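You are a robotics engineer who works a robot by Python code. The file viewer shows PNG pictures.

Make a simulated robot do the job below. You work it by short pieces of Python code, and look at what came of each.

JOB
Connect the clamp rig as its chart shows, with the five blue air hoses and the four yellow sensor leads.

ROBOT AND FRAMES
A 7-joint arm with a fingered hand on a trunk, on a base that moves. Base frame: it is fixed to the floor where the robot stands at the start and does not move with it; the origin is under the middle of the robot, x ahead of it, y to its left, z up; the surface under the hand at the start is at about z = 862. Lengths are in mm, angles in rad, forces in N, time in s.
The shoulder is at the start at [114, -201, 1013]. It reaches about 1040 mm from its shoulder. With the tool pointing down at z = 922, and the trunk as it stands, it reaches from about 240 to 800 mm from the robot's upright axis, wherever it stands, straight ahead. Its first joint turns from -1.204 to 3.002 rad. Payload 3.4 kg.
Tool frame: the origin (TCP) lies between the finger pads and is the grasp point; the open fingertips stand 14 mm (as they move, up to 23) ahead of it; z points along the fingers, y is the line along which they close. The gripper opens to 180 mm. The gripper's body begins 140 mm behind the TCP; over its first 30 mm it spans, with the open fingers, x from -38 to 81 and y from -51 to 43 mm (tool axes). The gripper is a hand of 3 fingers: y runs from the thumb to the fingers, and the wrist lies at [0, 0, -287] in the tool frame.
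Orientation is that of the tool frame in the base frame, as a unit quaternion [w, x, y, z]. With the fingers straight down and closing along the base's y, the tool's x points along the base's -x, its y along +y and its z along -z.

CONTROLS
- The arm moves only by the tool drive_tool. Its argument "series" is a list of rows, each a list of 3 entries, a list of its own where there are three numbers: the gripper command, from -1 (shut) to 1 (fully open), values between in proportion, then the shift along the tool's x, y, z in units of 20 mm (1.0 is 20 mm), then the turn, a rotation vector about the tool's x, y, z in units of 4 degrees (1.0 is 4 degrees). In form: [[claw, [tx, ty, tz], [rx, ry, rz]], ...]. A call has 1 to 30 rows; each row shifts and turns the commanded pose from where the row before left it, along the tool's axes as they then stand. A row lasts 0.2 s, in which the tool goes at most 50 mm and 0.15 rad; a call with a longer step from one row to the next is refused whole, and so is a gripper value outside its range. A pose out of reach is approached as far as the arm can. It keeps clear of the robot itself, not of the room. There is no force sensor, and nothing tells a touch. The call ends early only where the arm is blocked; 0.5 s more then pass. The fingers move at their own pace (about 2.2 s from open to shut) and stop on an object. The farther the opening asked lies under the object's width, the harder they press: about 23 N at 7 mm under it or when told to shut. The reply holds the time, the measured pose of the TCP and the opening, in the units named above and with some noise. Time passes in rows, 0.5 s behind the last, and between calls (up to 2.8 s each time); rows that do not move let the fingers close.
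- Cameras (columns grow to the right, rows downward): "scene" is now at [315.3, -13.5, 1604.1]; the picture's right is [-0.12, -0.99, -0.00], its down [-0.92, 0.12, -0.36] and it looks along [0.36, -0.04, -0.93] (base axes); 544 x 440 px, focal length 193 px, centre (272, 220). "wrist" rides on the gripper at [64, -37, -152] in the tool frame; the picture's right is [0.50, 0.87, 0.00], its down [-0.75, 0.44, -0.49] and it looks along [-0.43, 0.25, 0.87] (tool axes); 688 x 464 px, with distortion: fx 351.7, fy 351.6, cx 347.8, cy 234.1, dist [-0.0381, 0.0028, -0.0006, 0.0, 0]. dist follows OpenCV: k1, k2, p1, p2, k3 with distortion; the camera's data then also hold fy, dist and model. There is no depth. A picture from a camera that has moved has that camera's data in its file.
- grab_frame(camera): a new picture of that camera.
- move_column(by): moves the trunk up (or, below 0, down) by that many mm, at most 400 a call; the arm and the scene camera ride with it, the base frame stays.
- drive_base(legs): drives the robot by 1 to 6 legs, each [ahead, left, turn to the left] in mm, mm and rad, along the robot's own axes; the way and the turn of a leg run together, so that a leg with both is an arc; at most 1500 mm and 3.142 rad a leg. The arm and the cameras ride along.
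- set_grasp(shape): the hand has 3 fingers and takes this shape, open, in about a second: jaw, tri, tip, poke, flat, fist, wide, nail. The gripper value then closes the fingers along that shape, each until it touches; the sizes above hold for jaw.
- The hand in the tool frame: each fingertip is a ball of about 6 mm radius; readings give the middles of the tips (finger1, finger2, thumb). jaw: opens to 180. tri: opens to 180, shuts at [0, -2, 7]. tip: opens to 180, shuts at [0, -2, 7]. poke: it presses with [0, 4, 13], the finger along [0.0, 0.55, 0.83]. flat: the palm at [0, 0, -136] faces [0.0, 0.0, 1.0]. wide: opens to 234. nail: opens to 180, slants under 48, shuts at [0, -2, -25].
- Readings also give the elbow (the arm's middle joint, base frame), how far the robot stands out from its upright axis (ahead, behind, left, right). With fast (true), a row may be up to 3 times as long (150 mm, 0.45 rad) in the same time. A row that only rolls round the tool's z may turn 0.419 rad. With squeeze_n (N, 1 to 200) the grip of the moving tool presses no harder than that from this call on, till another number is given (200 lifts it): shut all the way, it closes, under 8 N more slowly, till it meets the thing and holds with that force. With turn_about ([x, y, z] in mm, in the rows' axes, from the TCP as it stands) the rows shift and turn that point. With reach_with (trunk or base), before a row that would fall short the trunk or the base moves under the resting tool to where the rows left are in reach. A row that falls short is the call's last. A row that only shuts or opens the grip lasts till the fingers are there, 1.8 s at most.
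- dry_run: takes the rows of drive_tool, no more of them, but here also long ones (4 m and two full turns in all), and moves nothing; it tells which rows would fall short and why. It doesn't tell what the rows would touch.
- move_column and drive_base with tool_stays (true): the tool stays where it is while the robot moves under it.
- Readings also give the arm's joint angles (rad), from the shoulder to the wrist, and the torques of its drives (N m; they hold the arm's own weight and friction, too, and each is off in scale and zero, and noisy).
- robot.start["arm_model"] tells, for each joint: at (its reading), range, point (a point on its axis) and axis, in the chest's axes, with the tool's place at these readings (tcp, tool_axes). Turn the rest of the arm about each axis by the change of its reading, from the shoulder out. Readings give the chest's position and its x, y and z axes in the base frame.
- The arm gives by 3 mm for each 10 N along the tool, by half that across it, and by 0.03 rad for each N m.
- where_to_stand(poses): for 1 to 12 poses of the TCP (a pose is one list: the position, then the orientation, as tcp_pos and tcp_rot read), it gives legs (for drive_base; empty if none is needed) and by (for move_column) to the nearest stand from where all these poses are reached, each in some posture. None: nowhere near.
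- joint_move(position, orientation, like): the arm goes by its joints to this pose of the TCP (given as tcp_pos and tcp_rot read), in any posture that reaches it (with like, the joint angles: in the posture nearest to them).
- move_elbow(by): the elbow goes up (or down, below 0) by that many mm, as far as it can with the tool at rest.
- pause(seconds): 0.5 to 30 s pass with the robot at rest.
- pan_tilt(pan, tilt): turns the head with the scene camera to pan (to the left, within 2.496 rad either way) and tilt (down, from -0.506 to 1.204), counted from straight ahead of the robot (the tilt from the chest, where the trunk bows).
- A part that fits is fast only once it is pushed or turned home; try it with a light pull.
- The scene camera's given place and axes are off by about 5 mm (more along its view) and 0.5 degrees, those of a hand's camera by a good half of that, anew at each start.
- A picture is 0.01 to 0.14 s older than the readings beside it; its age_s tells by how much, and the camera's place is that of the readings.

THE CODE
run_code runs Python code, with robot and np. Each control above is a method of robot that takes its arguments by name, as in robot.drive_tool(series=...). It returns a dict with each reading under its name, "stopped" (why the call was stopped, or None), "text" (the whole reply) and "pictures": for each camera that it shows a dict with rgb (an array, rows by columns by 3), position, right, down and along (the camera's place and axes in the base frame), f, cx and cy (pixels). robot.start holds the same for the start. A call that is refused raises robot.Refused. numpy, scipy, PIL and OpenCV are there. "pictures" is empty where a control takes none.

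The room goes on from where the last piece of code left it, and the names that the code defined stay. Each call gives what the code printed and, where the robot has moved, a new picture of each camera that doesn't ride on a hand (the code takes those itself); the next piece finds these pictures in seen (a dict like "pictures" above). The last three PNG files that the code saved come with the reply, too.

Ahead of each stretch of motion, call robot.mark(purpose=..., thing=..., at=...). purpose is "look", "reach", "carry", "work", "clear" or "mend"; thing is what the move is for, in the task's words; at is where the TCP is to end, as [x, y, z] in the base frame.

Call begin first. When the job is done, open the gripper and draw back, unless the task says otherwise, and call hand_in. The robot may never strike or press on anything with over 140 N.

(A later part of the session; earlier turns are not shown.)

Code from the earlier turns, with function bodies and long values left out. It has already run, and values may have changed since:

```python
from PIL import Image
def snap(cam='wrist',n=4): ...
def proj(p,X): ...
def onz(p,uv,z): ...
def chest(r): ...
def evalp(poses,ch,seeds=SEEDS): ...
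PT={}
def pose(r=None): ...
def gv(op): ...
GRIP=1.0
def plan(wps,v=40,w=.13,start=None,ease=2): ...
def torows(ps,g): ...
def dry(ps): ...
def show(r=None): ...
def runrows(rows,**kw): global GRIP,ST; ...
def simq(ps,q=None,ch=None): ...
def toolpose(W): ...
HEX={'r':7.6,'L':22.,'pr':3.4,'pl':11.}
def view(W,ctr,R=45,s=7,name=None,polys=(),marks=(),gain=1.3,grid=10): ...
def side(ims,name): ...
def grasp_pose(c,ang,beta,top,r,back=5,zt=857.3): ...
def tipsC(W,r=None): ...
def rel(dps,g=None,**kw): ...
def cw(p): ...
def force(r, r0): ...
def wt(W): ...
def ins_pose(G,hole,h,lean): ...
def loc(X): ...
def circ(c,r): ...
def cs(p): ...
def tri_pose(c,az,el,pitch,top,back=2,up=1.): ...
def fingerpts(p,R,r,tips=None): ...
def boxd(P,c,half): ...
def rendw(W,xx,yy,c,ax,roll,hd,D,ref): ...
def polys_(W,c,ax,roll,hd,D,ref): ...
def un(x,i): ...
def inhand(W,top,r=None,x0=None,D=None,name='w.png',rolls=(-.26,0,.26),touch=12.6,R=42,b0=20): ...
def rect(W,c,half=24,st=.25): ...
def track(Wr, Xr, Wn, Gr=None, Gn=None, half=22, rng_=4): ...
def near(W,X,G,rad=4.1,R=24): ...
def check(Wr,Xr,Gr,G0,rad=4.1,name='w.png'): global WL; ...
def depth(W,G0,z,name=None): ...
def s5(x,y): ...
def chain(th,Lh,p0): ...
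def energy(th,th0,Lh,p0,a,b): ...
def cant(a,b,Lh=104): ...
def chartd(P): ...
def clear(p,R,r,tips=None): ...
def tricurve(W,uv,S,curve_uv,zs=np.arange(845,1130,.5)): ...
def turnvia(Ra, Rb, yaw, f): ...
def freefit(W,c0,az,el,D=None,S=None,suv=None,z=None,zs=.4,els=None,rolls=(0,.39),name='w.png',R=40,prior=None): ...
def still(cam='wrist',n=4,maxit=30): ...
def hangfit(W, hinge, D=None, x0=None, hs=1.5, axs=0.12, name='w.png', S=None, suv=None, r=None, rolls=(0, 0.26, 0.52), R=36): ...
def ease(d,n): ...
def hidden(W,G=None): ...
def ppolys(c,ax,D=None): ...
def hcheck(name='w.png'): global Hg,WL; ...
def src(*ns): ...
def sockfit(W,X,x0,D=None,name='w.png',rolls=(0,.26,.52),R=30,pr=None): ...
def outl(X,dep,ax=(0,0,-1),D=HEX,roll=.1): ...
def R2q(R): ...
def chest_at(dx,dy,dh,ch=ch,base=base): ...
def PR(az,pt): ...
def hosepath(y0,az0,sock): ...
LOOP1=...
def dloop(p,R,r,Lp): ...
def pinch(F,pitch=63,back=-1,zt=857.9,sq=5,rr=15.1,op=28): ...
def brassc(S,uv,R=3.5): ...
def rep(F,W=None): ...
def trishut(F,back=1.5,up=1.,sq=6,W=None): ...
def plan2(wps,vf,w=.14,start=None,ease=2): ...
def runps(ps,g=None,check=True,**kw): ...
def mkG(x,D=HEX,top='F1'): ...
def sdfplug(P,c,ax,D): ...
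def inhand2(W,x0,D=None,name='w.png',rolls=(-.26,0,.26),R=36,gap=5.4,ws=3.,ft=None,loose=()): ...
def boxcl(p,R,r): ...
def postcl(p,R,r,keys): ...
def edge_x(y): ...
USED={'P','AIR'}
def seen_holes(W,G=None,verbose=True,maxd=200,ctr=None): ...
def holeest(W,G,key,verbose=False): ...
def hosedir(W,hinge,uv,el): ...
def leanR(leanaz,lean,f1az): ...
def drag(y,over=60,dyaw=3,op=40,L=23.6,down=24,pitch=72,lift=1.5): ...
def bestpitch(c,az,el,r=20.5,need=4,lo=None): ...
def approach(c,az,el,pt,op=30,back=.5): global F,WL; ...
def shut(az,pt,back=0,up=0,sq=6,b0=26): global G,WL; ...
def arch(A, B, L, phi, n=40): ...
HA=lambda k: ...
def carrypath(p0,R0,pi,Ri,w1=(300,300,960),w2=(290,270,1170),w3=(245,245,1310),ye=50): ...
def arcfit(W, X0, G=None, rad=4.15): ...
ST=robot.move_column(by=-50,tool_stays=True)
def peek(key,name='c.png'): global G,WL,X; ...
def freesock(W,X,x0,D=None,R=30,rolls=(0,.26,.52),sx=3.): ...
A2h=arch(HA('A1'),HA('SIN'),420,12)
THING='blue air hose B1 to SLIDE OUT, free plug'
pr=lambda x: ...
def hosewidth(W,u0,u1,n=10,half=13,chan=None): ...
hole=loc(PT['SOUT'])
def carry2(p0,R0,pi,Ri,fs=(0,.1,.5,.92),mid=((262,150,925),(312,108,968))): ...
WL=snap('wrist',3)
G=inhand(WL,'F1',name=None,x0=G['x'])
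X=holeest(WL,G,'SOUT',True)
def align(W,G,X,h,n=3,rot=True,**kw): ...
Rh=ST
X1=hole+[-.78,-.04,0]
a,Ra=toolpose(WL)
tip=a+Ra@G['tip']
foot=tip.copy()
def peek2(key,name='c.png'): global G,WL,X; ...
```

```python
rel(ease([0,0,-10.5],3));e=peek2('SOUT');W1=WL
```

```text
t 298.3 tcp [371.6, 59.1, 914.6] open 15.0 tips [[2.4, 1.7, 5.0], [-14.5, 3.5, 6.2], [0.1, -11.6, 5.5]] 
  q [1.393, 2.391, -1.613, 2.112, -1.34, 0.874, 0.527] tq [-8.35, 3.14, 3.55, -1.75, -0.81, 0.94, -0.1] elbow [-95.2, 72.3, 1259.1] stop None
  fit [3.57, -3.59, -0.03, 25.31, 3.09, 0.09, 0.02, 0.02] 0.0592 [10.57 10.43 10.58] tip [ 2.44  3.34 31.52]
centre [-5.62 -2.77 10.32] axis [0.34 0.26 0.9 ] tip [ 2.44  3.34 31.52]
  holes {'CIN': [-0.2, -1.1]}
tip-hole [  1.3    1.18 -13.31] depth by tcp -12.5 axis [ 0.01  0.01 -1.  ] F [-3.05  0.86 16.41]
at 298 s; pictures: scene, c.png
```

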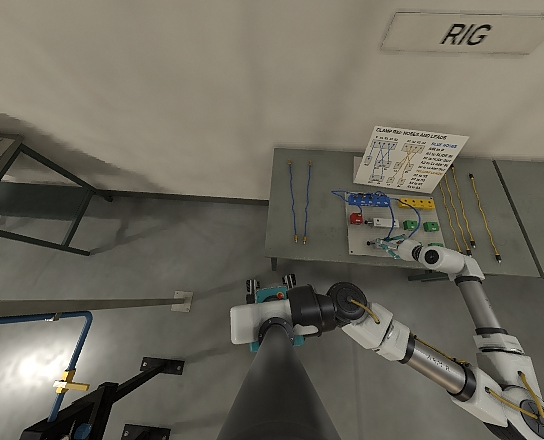

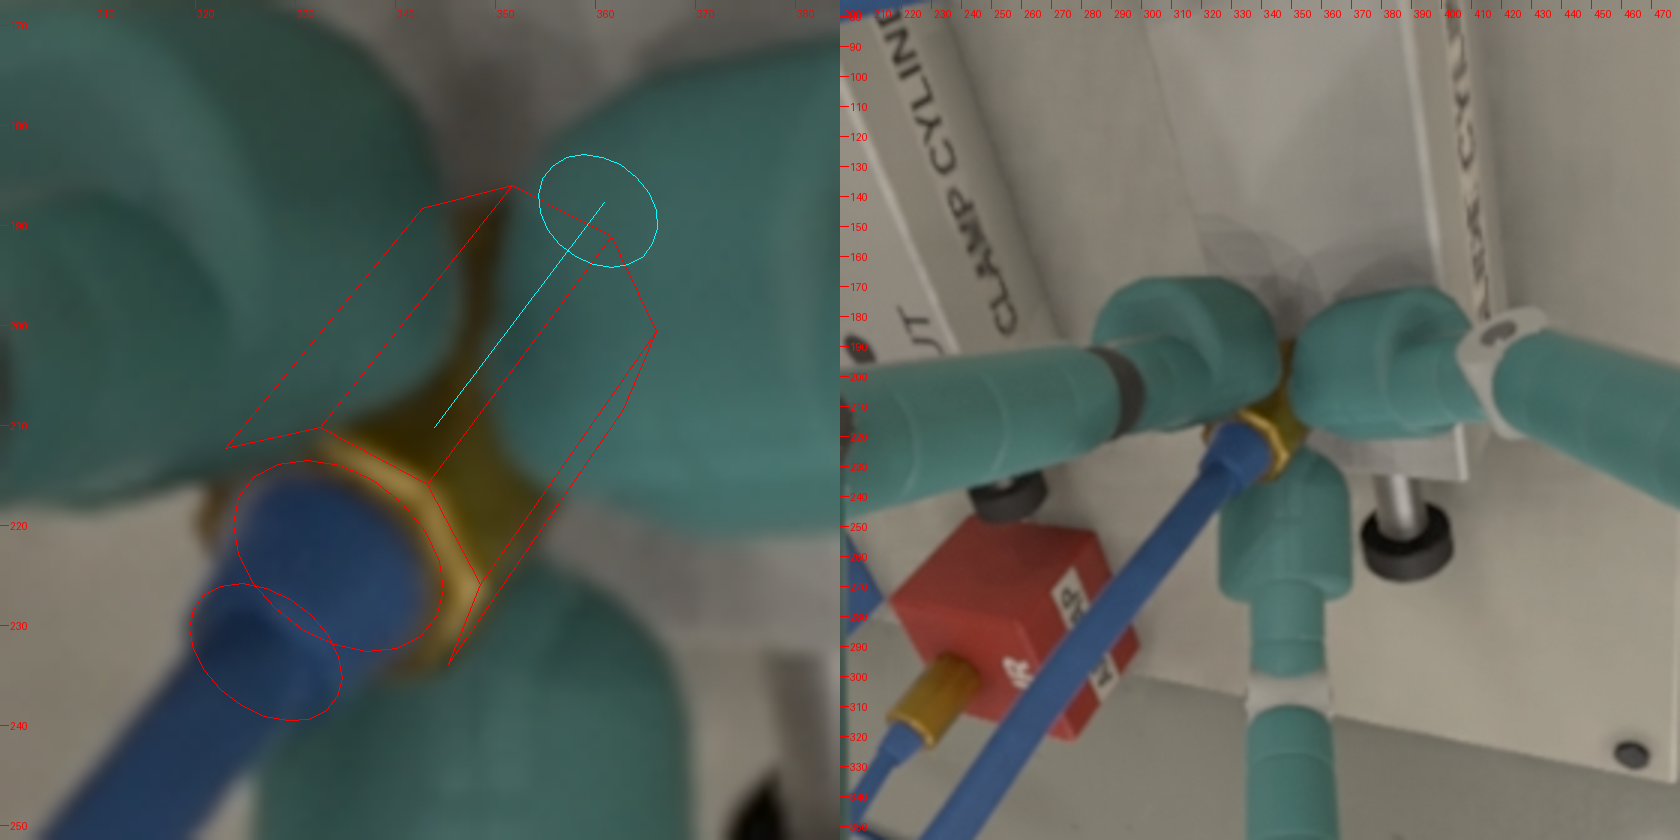

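```python
rel(ease([0,0,11],3));e=peek2('SOUT')
```

```text
t 299.5 tcp [371.8, 59.4, 916.2] open 14.2 tips [[4.1, 3.3, 5.9], [-13.4, 5.5, 6.0], [0.3, -11.0, 5.8]] 
  q [1.381, 2.388, -1.593, 2.114, -1.335, 0.888, 0.536] tq [-5.19, 6.6, 11.45, -1.78, 0.9, -1.0, -0.11] elbow [-97.2, 72.3, 1260.6] stop None
  fit [3.98, -3.66, 0.02, 24.91, 2.88, 0.09, -0.01, 0.04] 0.055 [11.07 10.74 10.71] tip [ 3.39  4.67 32.32]
centre [-4.58 -1.29 11.04] axis [0.34 0.25 0.91] tip [ 3.39  4.67 32.32]
  holes {'CIN': [-0.5, -1.4]}
tip-hole [  0.48   1.12 -12.77] depth by tcp -12.4 axis [ 0.    0.01 -1.  ] F [-0.31  1.79 -4.94]
at 300 s; pictures: scene, c.png
```

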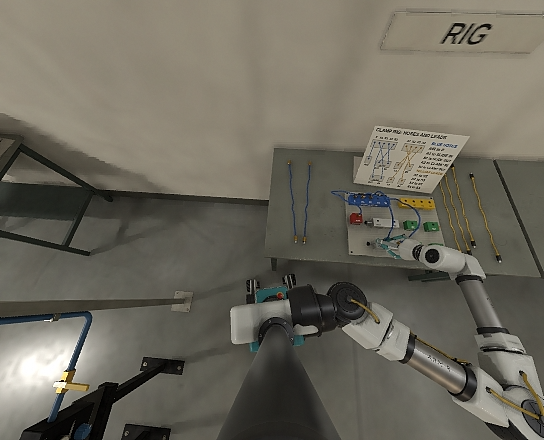

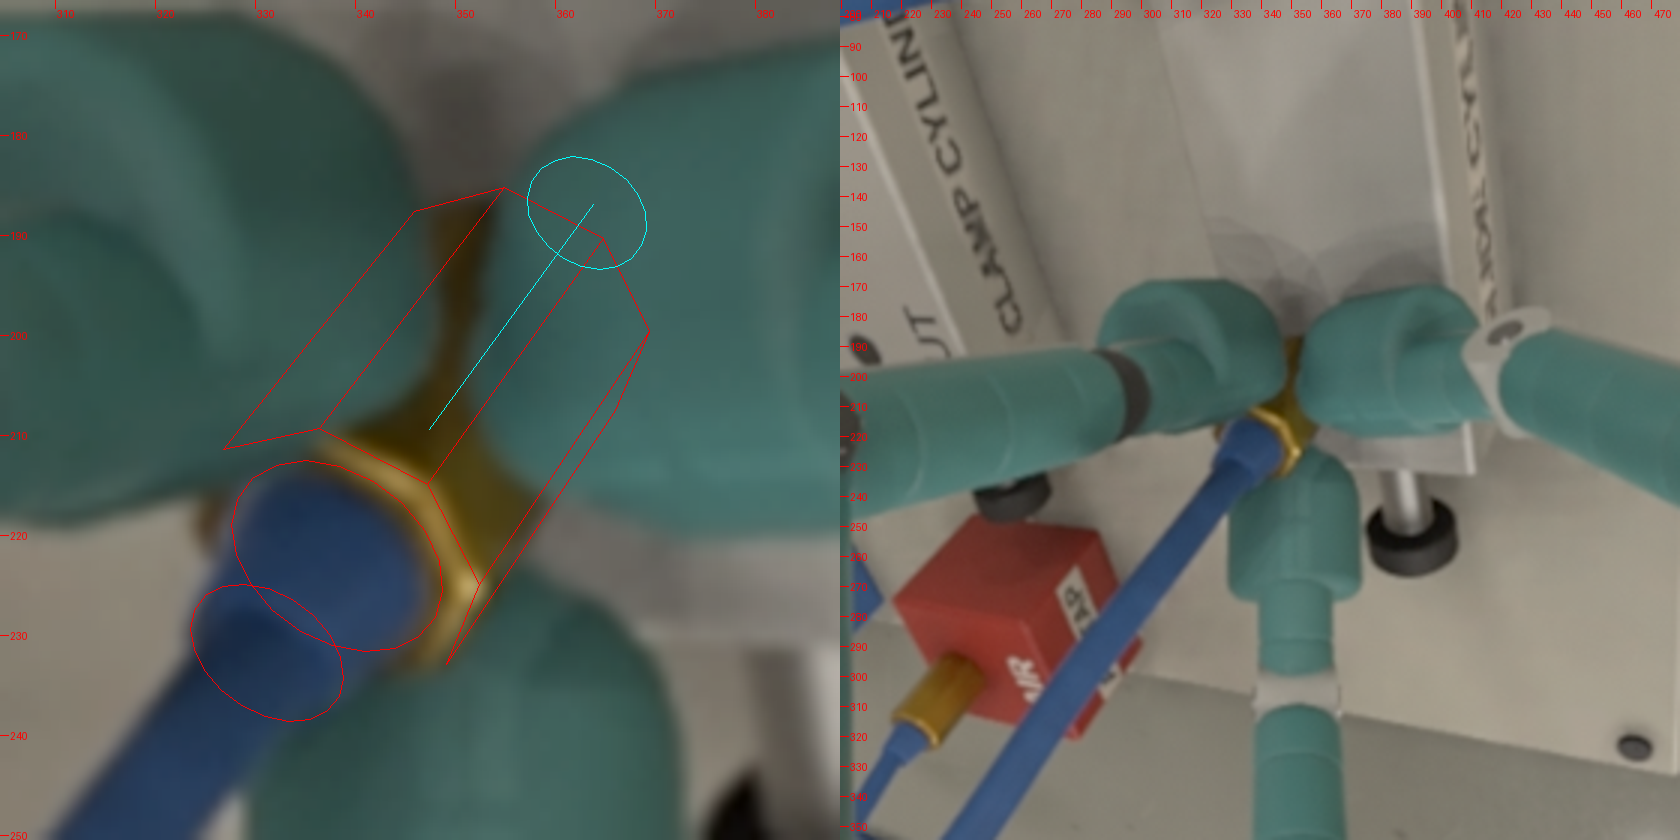

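```python
USED.add('SOUT');S=snap('scene',8)
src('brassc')
print(LOOP1.round()[::max(1,len(LOOP1)//8)])
for n_ in ((413,419,858.2),(421,462,858.2)):
    u=proj(cs(S),n_);print(u)
view(cs(S),(300,225),28,16,'a.png',gain=1.3,marks=[tuple(proj(cs(S),n_)) for n_ in ((413,419,858.2),(421,462,858.2))])
A3h=arch(HA('B1'),HA('SOUT'),420,0)
view(cs(S),(385,220),45,10,'b.png',gain=1.3,polys=[(A3h,'red'),(A2h,'yellow')])
```

```text
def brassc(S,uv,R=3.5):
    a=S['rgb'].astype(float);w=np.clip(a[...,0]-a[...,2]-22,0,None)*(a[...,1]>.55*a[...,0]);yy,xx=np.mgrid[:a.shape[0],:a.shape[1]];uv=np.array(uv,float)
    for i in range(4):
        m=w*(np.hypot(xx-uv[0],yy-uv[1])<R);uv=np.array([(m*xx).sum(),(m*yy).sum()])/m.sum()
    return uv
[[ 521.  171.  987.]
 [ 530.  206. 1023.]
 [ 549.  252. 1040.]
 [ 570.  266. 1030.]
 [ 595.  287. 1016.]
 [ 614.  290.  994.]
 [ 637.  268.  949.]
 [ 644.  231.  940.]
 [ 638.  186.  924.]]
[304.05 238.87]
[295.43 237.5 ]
at 300 s; pictures: a.png, b.png
```

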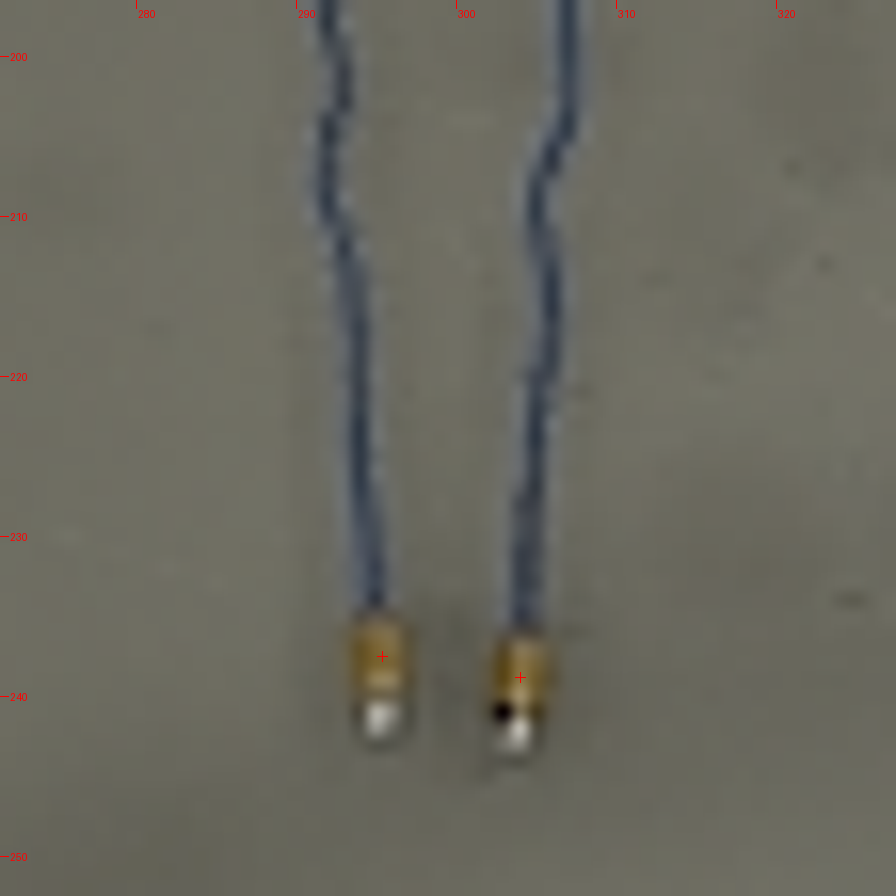

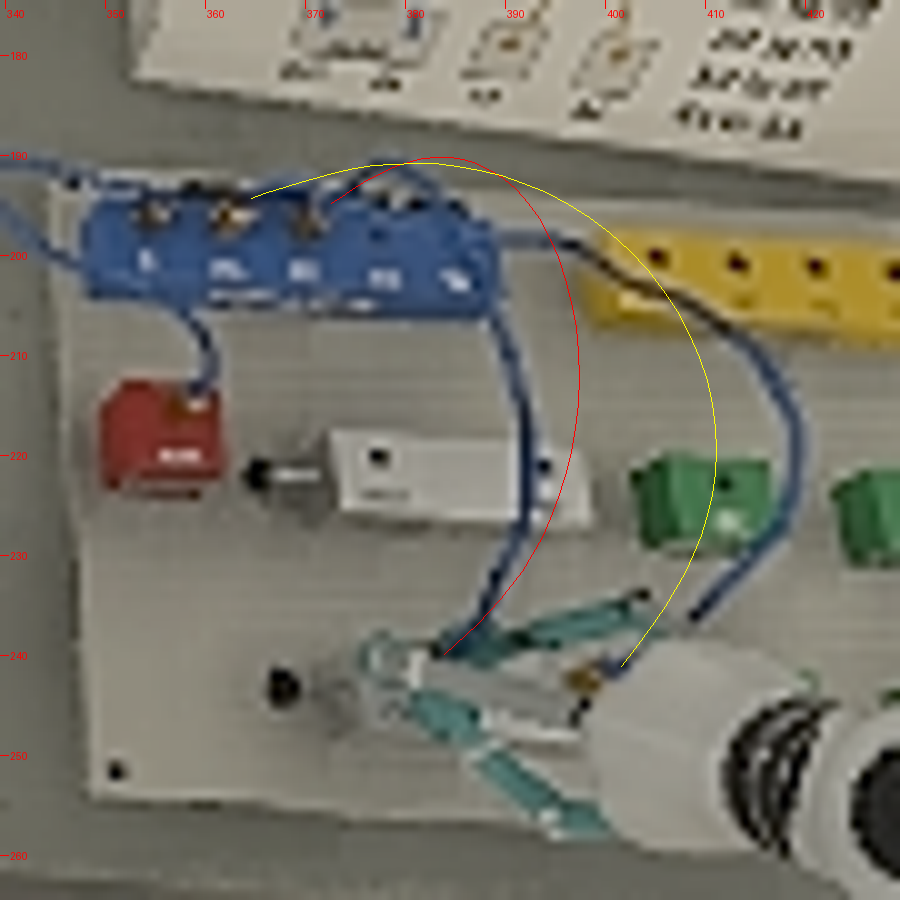

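```python
A2h=arch(HA('A1'),HA('SIN'),420,30);A3h=arch(HA('B1'),HA('SOUT'),420,-6)
n4=onz(cs(S),brassc(S,(304,238.9)),858.2);print(n4)
n4=np.array([413,419,858.2])
p0,R0=pose();pg,Rg=grasp_pose(n4,171,63,'F1',15.1,back=-1,zt=857.8);pe=pg+[0,0,30]
wps=[(p0+[-3,0,14],R0),(p0+[-24,-2,62],R0),((325,140,1005),PR(188,96)),((360,310,975),PR(177,72)),(pe+[-5,-12,22],Rg),(pe,Rg)]
ps=plan2(wps,lambda p,f:min(np.interp(np.linalg.norm(p-p0),[0,100],[12,42]),np.interp(np.linalg.norm(p-pe),[0,100],[18,42])),start=(p0,R0))
print(len(ps),dry(ps));print([dloop(p,R,20,A3h) for p,R in ps]);print([dloop(p,R,20,LOOP1) for p,R in ps]);print([min(clear(p,R,20).values(),default=99) for p,R in ps])
print(simq(ps)[-1])
```

```text
[413.39 418.85 858.2 ]
18 every row is in reach
fingertips at the last pose, as now bent (base frame): [[401.0, 421.0, 896.0], [415.0, 429.0, 889.0], [409.0, 410.0, 891.0]]
[12.0, 10.0, 7.0, 9.0, 16.0, 24.0, 39.0, 54.0, 75.0, 98.0, 127.0, 160.0, 185.0, 205.0, 222.0, 237.0, 244.0, 247.0]
[159.0, 159.0, 160.0, 165.0, 172.0, 174.0, 172.0, 168.0, 153.0, 141.0, 124.0, 115.0, 112.0, 108.0, 110.0, 116.0, 117.0, 115.0]
[-2.2, 1.7, 10.4, 99, 99, 99, 99, 99, 99, 99, 99, 99, 99, 99, 99, 99, 99, 99]
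(array([ 1.43,  1.06, -1.49,  1.93, -1.27,  1.71,  2.2 ]), np.float64(1.2710574864626038e-13), array([ 363.31,   87.55, 1150.1 ]))
at 300 s; pictures: scene
```

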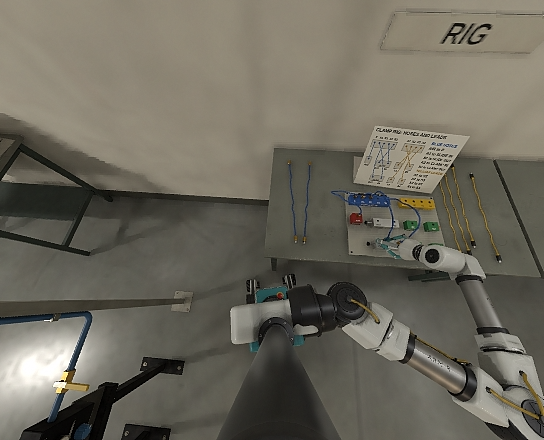

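```python
def chain_test(n,az,pre=()):
    pg,Rg=grasp_pose(n,az,63,'F1',15.1,back=-1,zt=857.8);y=n[1]-5
    xe=edge_x(y)
    L=list(pre)+[(pg,Rg),(np.array([xe-20,y,pg[2]]),Rg),(np.array([xe-62,y,pg[2]-24]),PR(174,72)),tri_pose([xe-42,y,808],174,-58,79,'F1',back=0,up=0)]
    return L
L=chain_test(n4,171,pre=ps[::2]);print(robot.dry_run(series=torows(L,GRIP))['text'])
for q,e,el in simq(ps+plan(L[-4:],start=ps[-1]))[-12:]: print(q.round(2),round(e,1),el.round())
print(robot.start['arm_model'])
```

```text
would fall short: row 12 (row 12: joint 4 at its end (1 is at the shoulder); short by 10.0 mm and 0.052 rad; the last pose is in reach with the trunk moved by 50.0 mm; with reach_with the robot looks for a place from which the rows are in reach)
fingertips at the last pose, as now bent (base frame): [[261.0, 414.0, 811.0], [276.0, 423.0, 808.0], [271.0, 403.0, 809.0]]
[ 1.32  1.08 -1.32  1.96 -1.29  1.79  2.22] 0.0 [ 353.   81. 1136.]
[ 1.38  1.06 -1.41  1.94 -1.28  1.75  2.21] 0.0 [ 360.   86. 1143.]
[ 1.43  1.06 -1.49  1.93 -1.27  1.71  2.2 ] 0.0 [ 363.   88. 1150.]
[ 1.47  1.06 -1.54  1.93 -1.26  1.69  2.2 ] 0.0 [ 364.   87. 1158.]
[ 1.49  1.06 -1.59  1.94 -1.27  1.65  2.19] 0.0 [ 363.   86. 1160.]
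[ 1.48  1.09 -1.64  1.99 -1.29  1.6   2.2 ] 0.0 [ 356.   80. 1160.]
[ 1.48  1.14 -1.67  2.1  -1.3   1.56  2.26] 0.0 [ 341.   69. 1160.]
[ 1.48  1.18 -1.68  2.22 -1.33  1.53  2.32] 0.0 [ 327.   59. 1161.]
[ 1.46  1.22 -1.7   2.35 -1.4   1.49  2.4 ] 0.0 [ 314.   51. 1161.]
[ 1.44  1.22 -1.72  2.47 -1.56  1.45  2.51] 0.0 [ 313.   51. 1156.]
[ 1.4   1.21 -1.72  2.51 -1.68  1.44  2.56] 0.0 [ 315.   53. 1150.]
[ 1.37  1.2  -1.7   2.51 -1.74  1.44  2.58] 0.0 [ 316.   54. 1145.]
{'at': [0.26686, 2.56581, 0.64542, 1.69943, -0.49899, 1.74306, 2.18899], 'range': [[-1.15192, 2.96706], [-0.40143, 2.56563], [-2.56563, 2.56563], [0.03491, 2.51327], [-2.86234, 2.86234], [-2.00713, 2.00713], [-3.00197, 3.00197]], 'point': [[16.1, -122.1, 0.2], [16.0, -197.0, 0.5], [-10.0, -259.5, 94.0], [-48.6, -389.1, 329.2], [27.3, -339.3, 404.8], [161.6, -147.3, 493.2], [179.4, -147.7, 441.2]], 'axis': [[-0.0013, -1.0, 0.0037], [-0.9636, 0.0002, -0.2673], [-0.2249, -0.5413, 0.8102], [-0.6951, 0.6719, 0.2559], [0.7061, 0.5709, 0.419], [-0.5455, 0.8158, -0.1922], [0.3238, -0.0064, -0.9461]], 'slides': [False, False, False, False, False, False, False], 'tcp': [254.6, -149.1, 221.5], 'tool_axes': [[-0.9461, 0.0015, -0.3238], [0.0035, 1.0, -0.0056], [0.3238, -0.0064, -0.9461]]}
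at 300 s; pictures: scene
```

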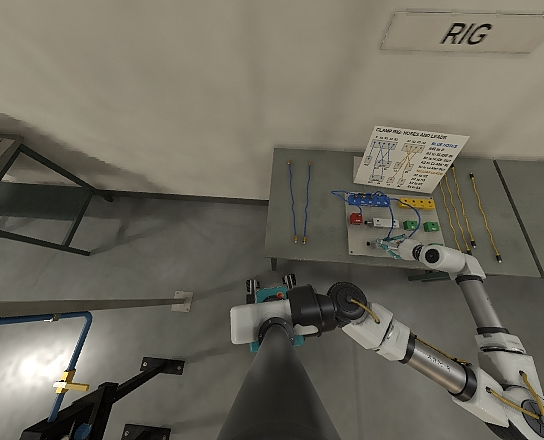

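```python
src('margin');ch0=chest(ST);b0=np.array([58,576.2,0]);Gn=mkG([3,-1.5,0,25,0,0,0,0])
def hposes():
    P={}
    P['n4']=grasp_pose(n4,171,63,'F1',15.1);P['n5']=grasp_pose([421,462,858],181,63,'F1',15.1)
    for y in (400,440): P['e%d'%y]=tri_pose([edge_x(y)-42,y,808],174,-58,79,'F1',back=0,up=0)
    P['hi']=(np.array([250,300,1300.]),PR(230,88));P['hi2']=(np.array([230,0,1290.]),PR(280,90))
    for k in('A2','B2'): P[k]=ins_pose(Gn,loc(PT[k]),-20,305)
    P['e2']=tri_pose([edge_x(-60)-35,-60,815],174,-55,80,'F1',back=0,up=0)
    P['CIN']=ins_pose(Gn,loc(PT['CIN']),-20,230);P['CO180']=ins_pose(Gn,loc(PT['COUT']),-20,185);P['CO120']=ins_pose(Gn,loc(PT['COUT']),-20,120)
    return P
PP=hposes();print('              ',' '.join('%5s'%k for k in PP))
for dz in (0,60,120):
  for dx in (0,-70):
    for dy in (0,-100,-200,-300):
        c_=chest_at(dx,dy,0,ch=(ch0[0]+[0,0,dz],ch0[1]),base=b0);sc,Q,el=evalp(list(PP.values()),c_)
        print('%4d %4d %4d'%(dz,dx,dy),' '.join('%5.2f'%v for v in sc))
```

```text
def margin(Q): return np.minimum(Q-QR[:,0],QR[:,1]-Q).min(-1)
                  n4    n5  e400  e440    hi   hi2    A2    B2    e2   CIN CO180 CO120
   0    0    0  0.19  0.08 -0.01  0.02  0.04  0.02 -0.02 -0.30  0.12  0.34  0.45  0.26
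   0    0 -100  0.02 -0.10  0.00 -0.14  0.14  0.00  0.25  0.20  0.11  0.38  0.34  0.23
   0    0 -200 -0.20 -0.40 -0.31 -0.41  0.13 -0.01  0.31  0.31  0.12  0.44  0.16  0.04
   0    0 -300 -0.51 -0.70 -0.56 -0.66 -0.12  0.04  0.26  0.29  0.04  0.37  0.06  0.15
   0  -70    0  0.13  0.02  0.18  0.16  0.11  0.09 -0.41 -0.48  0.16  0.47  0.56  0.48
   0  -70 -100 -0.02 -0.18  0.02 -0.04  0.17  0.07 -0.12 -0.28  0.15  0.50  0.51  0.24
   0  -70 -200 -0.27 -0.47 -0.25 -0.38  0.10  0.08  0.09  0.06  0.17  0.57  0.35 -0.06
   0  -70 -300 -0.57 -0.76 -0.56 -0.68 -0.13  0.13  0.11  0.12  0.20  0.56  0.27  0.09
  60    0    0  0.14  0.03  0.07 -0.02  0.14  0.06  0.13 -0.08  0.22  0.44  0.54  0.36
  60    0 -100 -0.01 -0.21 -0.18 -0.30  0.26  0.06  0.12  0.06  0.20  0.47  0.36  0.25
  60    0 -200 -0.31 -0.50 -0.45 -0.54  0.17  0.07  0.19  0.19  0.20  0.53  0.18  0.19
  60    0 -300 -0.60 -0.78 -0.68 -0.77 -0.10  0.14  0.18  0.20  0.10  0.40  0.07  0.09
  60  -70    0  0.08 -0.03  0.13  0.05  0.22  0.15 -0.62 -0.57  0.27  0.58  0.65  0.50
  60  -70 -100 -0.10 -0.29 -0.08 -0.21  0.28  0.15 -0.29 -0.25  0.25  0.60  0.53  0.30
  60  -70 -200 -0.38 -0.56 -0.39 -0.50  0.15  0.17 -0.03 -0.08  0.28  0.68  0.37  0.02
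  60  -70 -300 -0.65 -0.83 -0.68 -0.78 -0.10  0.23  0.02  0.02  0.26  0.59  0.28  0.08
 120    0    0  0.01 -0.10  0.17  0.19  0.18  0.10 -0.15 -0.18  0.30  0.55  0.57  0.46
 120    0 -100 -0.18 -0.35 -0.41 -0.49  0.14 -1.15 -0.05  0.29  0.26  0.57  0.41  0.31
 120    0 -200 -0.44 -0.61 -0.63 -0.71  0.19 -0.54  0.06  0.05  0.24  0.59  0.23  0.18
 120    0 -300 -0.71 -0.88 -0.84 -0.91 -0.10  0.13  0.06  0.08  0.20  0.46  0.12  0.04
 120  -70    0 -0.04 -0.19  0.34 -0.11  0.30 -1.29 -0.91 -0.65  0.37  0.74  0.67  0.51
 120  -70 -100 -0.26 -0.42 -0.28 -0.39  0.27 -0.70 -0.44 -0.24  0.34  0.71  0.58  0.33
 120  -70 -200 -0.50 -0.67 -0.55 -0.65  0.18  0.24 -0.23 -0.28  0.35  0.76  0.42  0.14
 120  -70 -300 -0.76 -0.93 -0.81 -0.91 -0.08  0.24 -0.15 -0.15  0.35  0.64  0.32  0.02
at 300 s; pictures: none, as the robot has not moved
```

```python
for dz in (60,80):
  for ye in (400,370):
    c_=(ch0[0]+[0,0,dz],ch0[1]);xe=edge_x(ye)
    L=[(pg,Rg),(np.array([xe-20,ye,pg[2]]),PR(178,63)),(np.array([xe-62,ye,pg[2]-24]),PR(178,72)),tri_pose([xe-42,ye,808],178,-58,79,'F1',back=0,up=0)]
    r_=simq(ps+plan(L,start=ps[-1]),ch=c_);print(dz,ye,r_[len(ps)+1][0].round(2),r_[len(ps)+1][2].round(),r_[-1][0].round(2),round(r_[-1][1],1),r_[-1][2].round())
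```

```text
60 400 [ 1.28  1.04 -1.49  1.89 -1.39  1.62  2.15] [ 359.   90. 1179.] [ 1.14  1.22 -1.64  2.44 -1.91  1.4   2.44] 0.0 [ 297.   50. 1172.]
60 370 [ 1.28  1.04 -1.49  1.89 -1.39  1.62  2.15] [ 359.   90. 1179.] [ 1.12  1.34 -1.63  2.44 -1.91  1.36  2.33] 0.0 [ 260.   29. 1191.]
80 400 [ 1.22  1.03 -1.47  1.87 -1.43  1.61  2.13] [ 357.   93. 1186.] [ 1.06  1.2  -1.62  2.4  -1.96  1.38  2.43] 0.0 [ 294.   52. 1181.]
80 370 [ 1.22  1.03 -1.47  1.87 -1.43  1.61  2.13] [ 357.   92. 1186.] [ 1.04  1.32 -1.61  2.41 -1.95  1.34  2.32] 0.0 [ 261.   31. 1201.]
at 300 s; pictures: none, as the robot has not moved
```

```python
p0,R0=pose();robot.mark(purpose='clear',thing=THING,at=(p0+[-22,-2,110]).tolist())
ps=plan([(p0+[-4,0,14],R0),(p0+[-22,-2,42],R0)],v=18,ease=1)
rows=[[gv(27),(R0.T@[0,0,-1.5]/20).tolist(),[0,0,0]],[gv(27),[0,0,0],[0,0,0]]]+torows(ps,gv(30))
runrows(rows);show()
ST=robot.move_column(by=70);show();print(ST['chest position'],ST['robot x, y, heading'])
p0,R0=pose()
wps=[((335,170,1020),PR(187,94)),((368,320,975),PR(176,70)),(pe+[-5,-12,22],Rg),(pe,Rg)]
ps=plan2(wps,lambda p,f:np.interp(np.linalg.norm(p-pe),[0,100],[18,42]),start=(p0,R0))
print(len(ps),dry(ps));print([dloop(p,R,20,A3h) for p,R in ps]);print([min(clear(p,R,20).values(),default=99) for p,R in ps])
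```

```text
t 301.2 tcp [349.2, 58.0, 959.9] open 30.5 tips [[17.9, 10.1, 7.2], [-19.6, 10.5, 7.9], [0.3, -22.3, 6.6]] 
  q [1.382, 2.485, -1.491, 2.138, -1.244, 0.986, 0.476] tq [-6.78, 5.46, 8.81, -1.83, 0.92, 0.04, -0.18] elbow [-124.1, 99.7, 1268.2] stop None
t 302.7 tcp [348.8, 56.9, 1028.1] open 30.5 tips [[17.9, 10.1, 7.2], [-19.6, 10.5, 7.9], [0.3, -22.3, 6.6]] 
  q [0.946, 2.501, -1.466, 2.152, -0.97, 0.665, 0.298] tq [-5.09, 11.62, 7.98, -2.63, 0.78, 0.04, -0.13] elbow [-90.5, 103.5, 1442.1] stop None
[66.7, 575.0, 1264.9] [57.9, 576.2, 0.115]
14 every row is in reach
fingertips at the last pose, as now bent (base frame): [[390.0, 423.0, 900.0], [420.0, 438.0, 885.0], [414.0, 400.0, 886.0]]
[40.0, 35.0, 36.0, 49.0, 71.0, 95.0, 122.0, 154.0, 182.0, 203.0, 221.0, 236.0, 244.0, 247.0]
[99, 99, 99, 99, 99, 99, 99, 99, 99, 99, 99, 99, 99, 99]
at 303 s; pictures: scene
```

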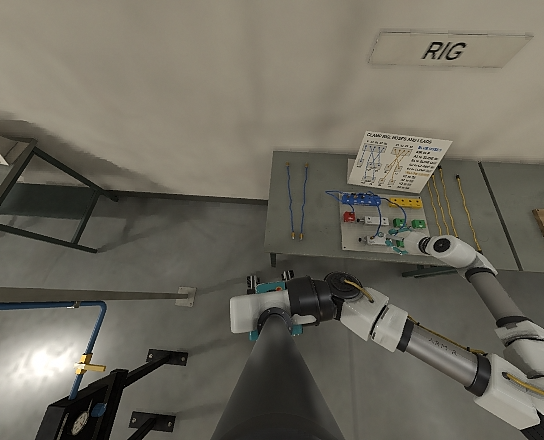

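```python
THING='blue air hose A2 to CLAMP IN, first plug'
robot.mark(purpose='reach',thing=THING,at=pg.tolist())
runps(ps,g=gv(30))
WL=still(maxit=3);S=snap('scene',4)
F=freefit(WL,n4,171,0,z=858.2,els=1.5,name=None);print(F['c'],F['az'],F['el'])
side([F['im'],view(cw(WL),(340,215),140,3,None,gain=1.4)],'a.png');view(cs(S),(375,225),55,8,'b.png',gain=1.4)
```

```text
t 306.6 tcp [409.1, 419.9, 897.4] open 30.7 tips [[17.9, 10.1, 7.2], [-19.6, 10.5, 7.9], [0.3, -22.3, 6.6]] 
  q [-1.002, 2.428, 0.403, 1.904, -0.845, 1.018, 1.829] tq [20.81, 4.94, 6.27, -1.66, 0.58, 0.4, -0.06] elbow [403.2, 173.6, 1395.8] stop None
  rows 13 err [ 0.37  0.22 -0.51] [-0.18  0.05  0.26]
  fit [414.04, 417.74, 858.2, 172.16, 0.73, 0.12, -0.13, 0.05] 0.0372
  fit [414.05, 417.66, 858.17, 171.85, 0.75, 0.69, -0.1, 0.11] 0.0383
[414.04 417.74 858.2 ] 172.1641996281393 0.7281883576899078
at 307 s; pictures: scene, a.png, b.png
```

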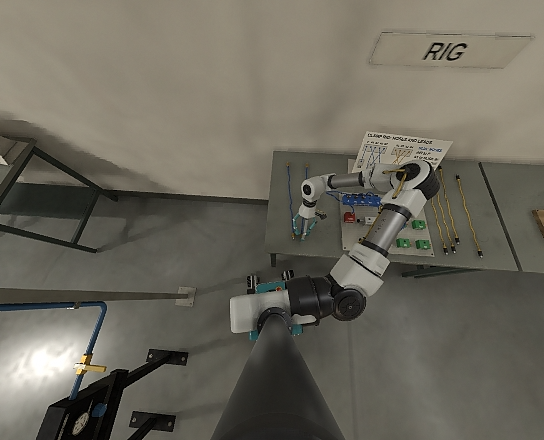

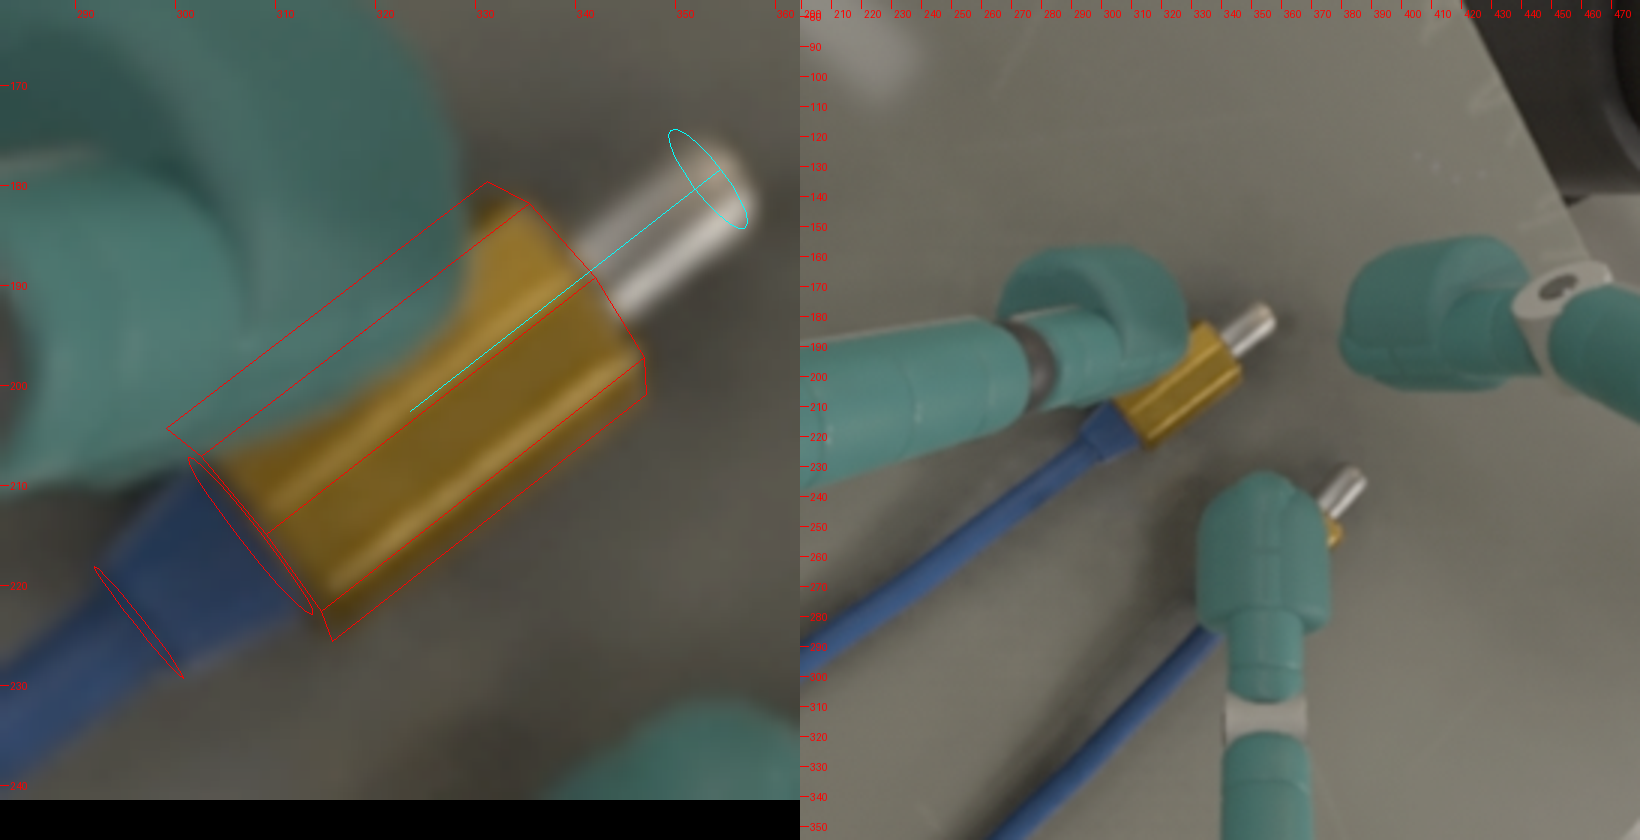

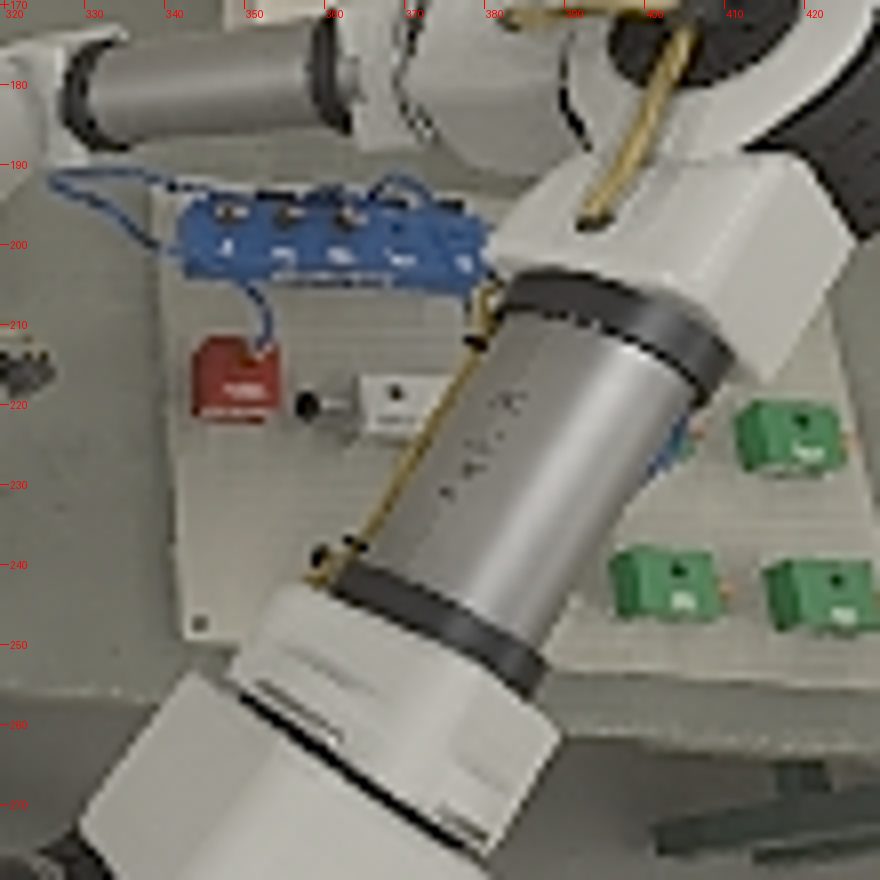

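```python
pg,Rg=grasp_pose(F['c'],F['az'],63,'F1',15.1,back=-2,zt=857.3)
for ye in (410,385):
    xe=edge_x(ye)
    L=[(pg,Rg),(np.array([xe-20,ye,pg[2]]),PR(177,63)),(np.array([xe-62,ye,pg[2]-24]),PR(177,72)),tri_pose([xe-42,ye,808],177,-58,79,'F1',back=0,up=0)]
    ps=plan(L,v=22);print(dry(ps))
    for q,e,el in simq(ps)[::3]: print(q.round(2),round(e,1),el.round())
```

```text
every row is in reach
fingertips at the last pose, as now bent (base frame): [[247.0, 412.0, 812.0], [279.0, 429.0, 805.0], [277.0, 391.0, 806.0]]
[-1.01  2.43  0.4   1.89 -0.84  1.02  1.82] 0.0 [ 404.  171. 1393.]
[-1.05  2.44  0.37  1.95 -0.89  0.93  1.83] 0.0 [ 409.  173. 1383.]
[-1.02  2.42  0.33  2.11 -1.02  0.85  1.94] 0.0 [ 402.  165. 1387.]
[-1.03  2.43  0.3   2.31 -1.35  0.7   2.27] 0.0 [ 406.  170. 1386.]
[-1.15  2.43  0.43  2.38 -1.82  0.73  2.73] 7.3 [ 421.  176. 1354.]
every row is in reach
fingertips at the last pose, as now bent (base frame): [[245.0, 387.0, 812.0], [277.0, 404.0, 805.0], [275.0, 366.0, 806.0]]
[-1.01  2.43  0.4   1.89 -0.84  1.02  1.82] 0.0 [ 404.  171. 1393.]
[-1.04  2.42  0.36  1.95 -0.9   0.94  1.82] 0.0 [ 407.  169. 1384.]
[-0.99  2.38  0.29  2.11 -1.04  0.86  1.9 ] 0.0 [ 392.  152. 1389.]
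[-0.98  2.36  0.22  2.31 -1.35  0.72  2.18] 0.0 [ 386.  147. 1390.]
[-1.13  2.32  0.37  2.39 -1.83  0.76  2.63] 0.0 [ 395.  139. 1348.]
at 307 s; pictures: scene
```

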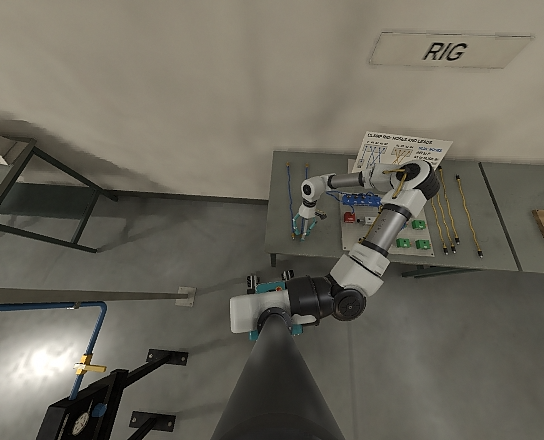

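```python
pg,Rg=pinch(F,back=-2,zt=857.3,sq=5)
WL=snap('wrist',3);print(tipsC(WL).round(1));F2=freefit(WL,F['c'],F['az'],0,z=858.2,zs=1.,els=3,name=None,rolls=(.12,));rep(F2)
side([F2['im'],view(cw(WL),(340,215),100,4,None,gain=1.4)],'a.png')
```

```text
t 309.1 tcp [409.5, 419.9, 869.2] open 12.6 tips [[8.5, 3.9, 5.8], [-11.0, 7.3, 6.8], [0.3, -12.8, 7.5]] 
  q [-1.07, 2.45, 0.4, 1.876, -0.853, 0.967, 1.81] tq [20.05, 5.39, 5.97, -1.9, 0.29, 0.23, -0.11] elbow [414.1, 184.2, 1378.1] stop None
[[399.5 418.9 866.4]
 [414.3 429.5 858.5]
 [410.8 406.7 857.8]]
  fit [414.28, 416.74, 857.8, 175.39, -2.18, 0.14, -0.14, -0.12] 0.0811
along [14.5  1.   2.6] dist [ 9.2 12.8 10.2] centre off [ 6.06 -1.66 -3.1 ]
at 309 s; pictures: scene, a.png
```

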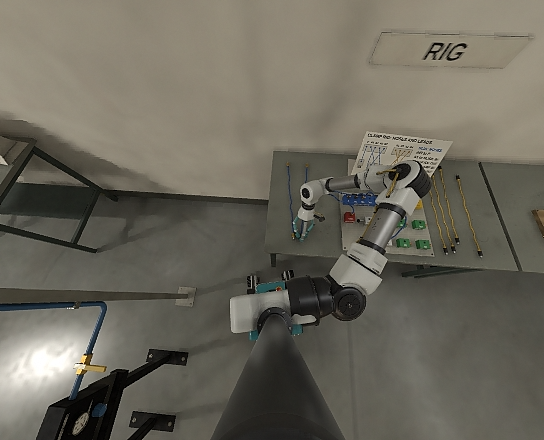

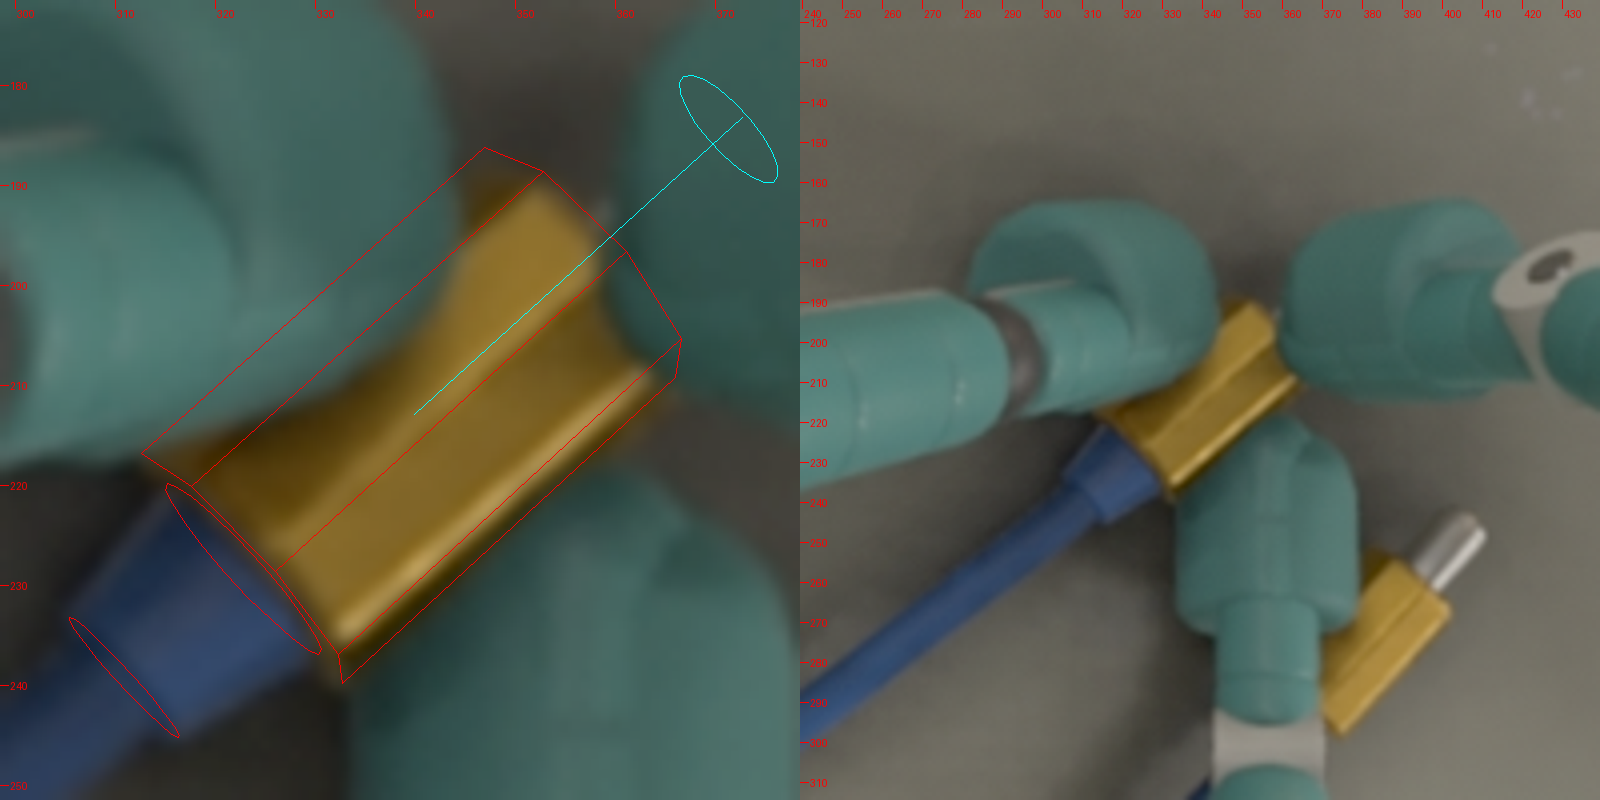

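```python
drag(402,lift=0.8)
WL=still(maxit=12);S=snap('scene',4);a,Ra=toolpose(WL);print(a,WL['it'])
side([view(cw(WL),(340,215),140,3,None,gain=1.4)],'a.png')
```

```text
[2.0, 2.1, 2.3, 2.6, 2.8, 2.9, 2.8, 10.0, 21.9, 99, 99, 99]
t 312.6 tcp [237.2, 399.4, 845.1] open 40.4 tips [[22.0, 13.1, 7.4], [-22.7, 13.5, 6.8], [-0.3, -25.7, 6.9]] 
  q [-1.028, 2.409, 0.288, 2.421, -1.583, 0.667, 2.527] tq [15.67, 5.16, 4.18, 1.66, 0.62, 0.24, -0.13] elbow [402.9, 166.6, 1382.0] stop None
[237.01 399.54 844.3 ] 1
at 313 s; pictures: scene, a.png
```

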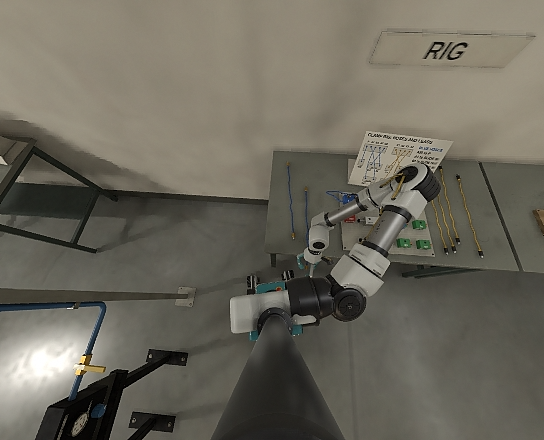

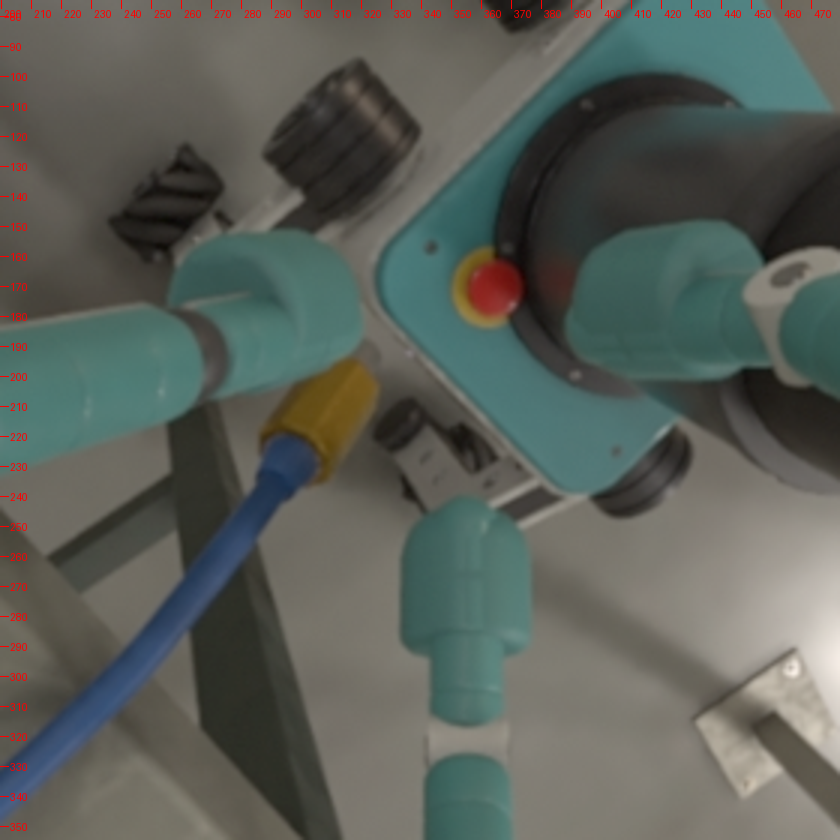

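```python
WL=snap('wrist',8);S=snap('scene',8)
c0=onz(cw(WL),(307,214),812);print(c0)
F=freefit(WL,c0,178,-55,name=None);print(F['c'],F['az'],F['el'])
for o,r_,ang,uv in hosewidth(WL,(150,385),(215,323),5)+hosewidth(WL,(222,316),(255,280),4)+hosewidth(WL,(260,272),(284,242),4):
    D_=HEX['hr']/np.sin(ang/2);print(uv.round(1),round(D_,1),(o+r_*D_).round(1),onz(cw(WL),uv,854.3).round(1))
side([F['im'],view(cs(S),F['c'],16,25,None,gain=1.4,marks=[tuple(proj(cs(S),F['c']))])],'a.png')
Image.fromarray(WL['rgb']).save('b.png')
```

```text
[256.76 395.83 812.  ]
  fit [257.62, 399.06, 802.66, 175.98, -46.61, -0.11, -0.67, 0.4] 0.0286
  fit [257.62, 399.06, 802.66, 175.98, -46.61, 0.68, -0.69, 0.41] 0.0286
[257.62 399.06 802.66] 175.98154668841696 -46.61019273204788
[149.9 384.9] 104.3 [306.9 366.1 923.9] [362.2 397.8 854.3]
[168.8 372.2] 148.5 [327.1 383.2 888.1] [351.5 398.8 854.3]
[184.9 356.5] 350.2 [423.3 456.1 726.1] [340.5 397.7 854.3]
[199.8 339.6] 185.2 [331.6 397.4 850.7] [329.5 395.9 854.3]
[216.3 324.3] 181.0 [321. 397. 850.] [318.9 395.1 854.3]
[223.7 317.6] 183.8 [318.  398.4 845.9] [314.1 394.8 854.3]
[235.3 306.1] 179.7 [309.7 397.3 846.6] [306.5 394.  854.3]
[246.4 294.2] 187.5 [305.2 400.1 837. ] [298.9 392.8 854.3]
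[256.7 281.6] 183.9 [296.7 398.2 837.4] [291.4 391.2 854.3]
[262.9 274.3] 184.6 [292.4 398.1 835.3] [287.  390.4 854.3]
[270.7 264.1] 189.6 [287.4 399.  828.8] [281.3 388.9 854.3]
[278.5 254. ] 191.8 [281.5 398.8 825. ] [275.6 387.5 854.3]
[285.8 243.4] 213.0 [278.3 404.7 803.7] [269.9 385.8 854.3]
at 313 s; pictures: a.png, b.png
```

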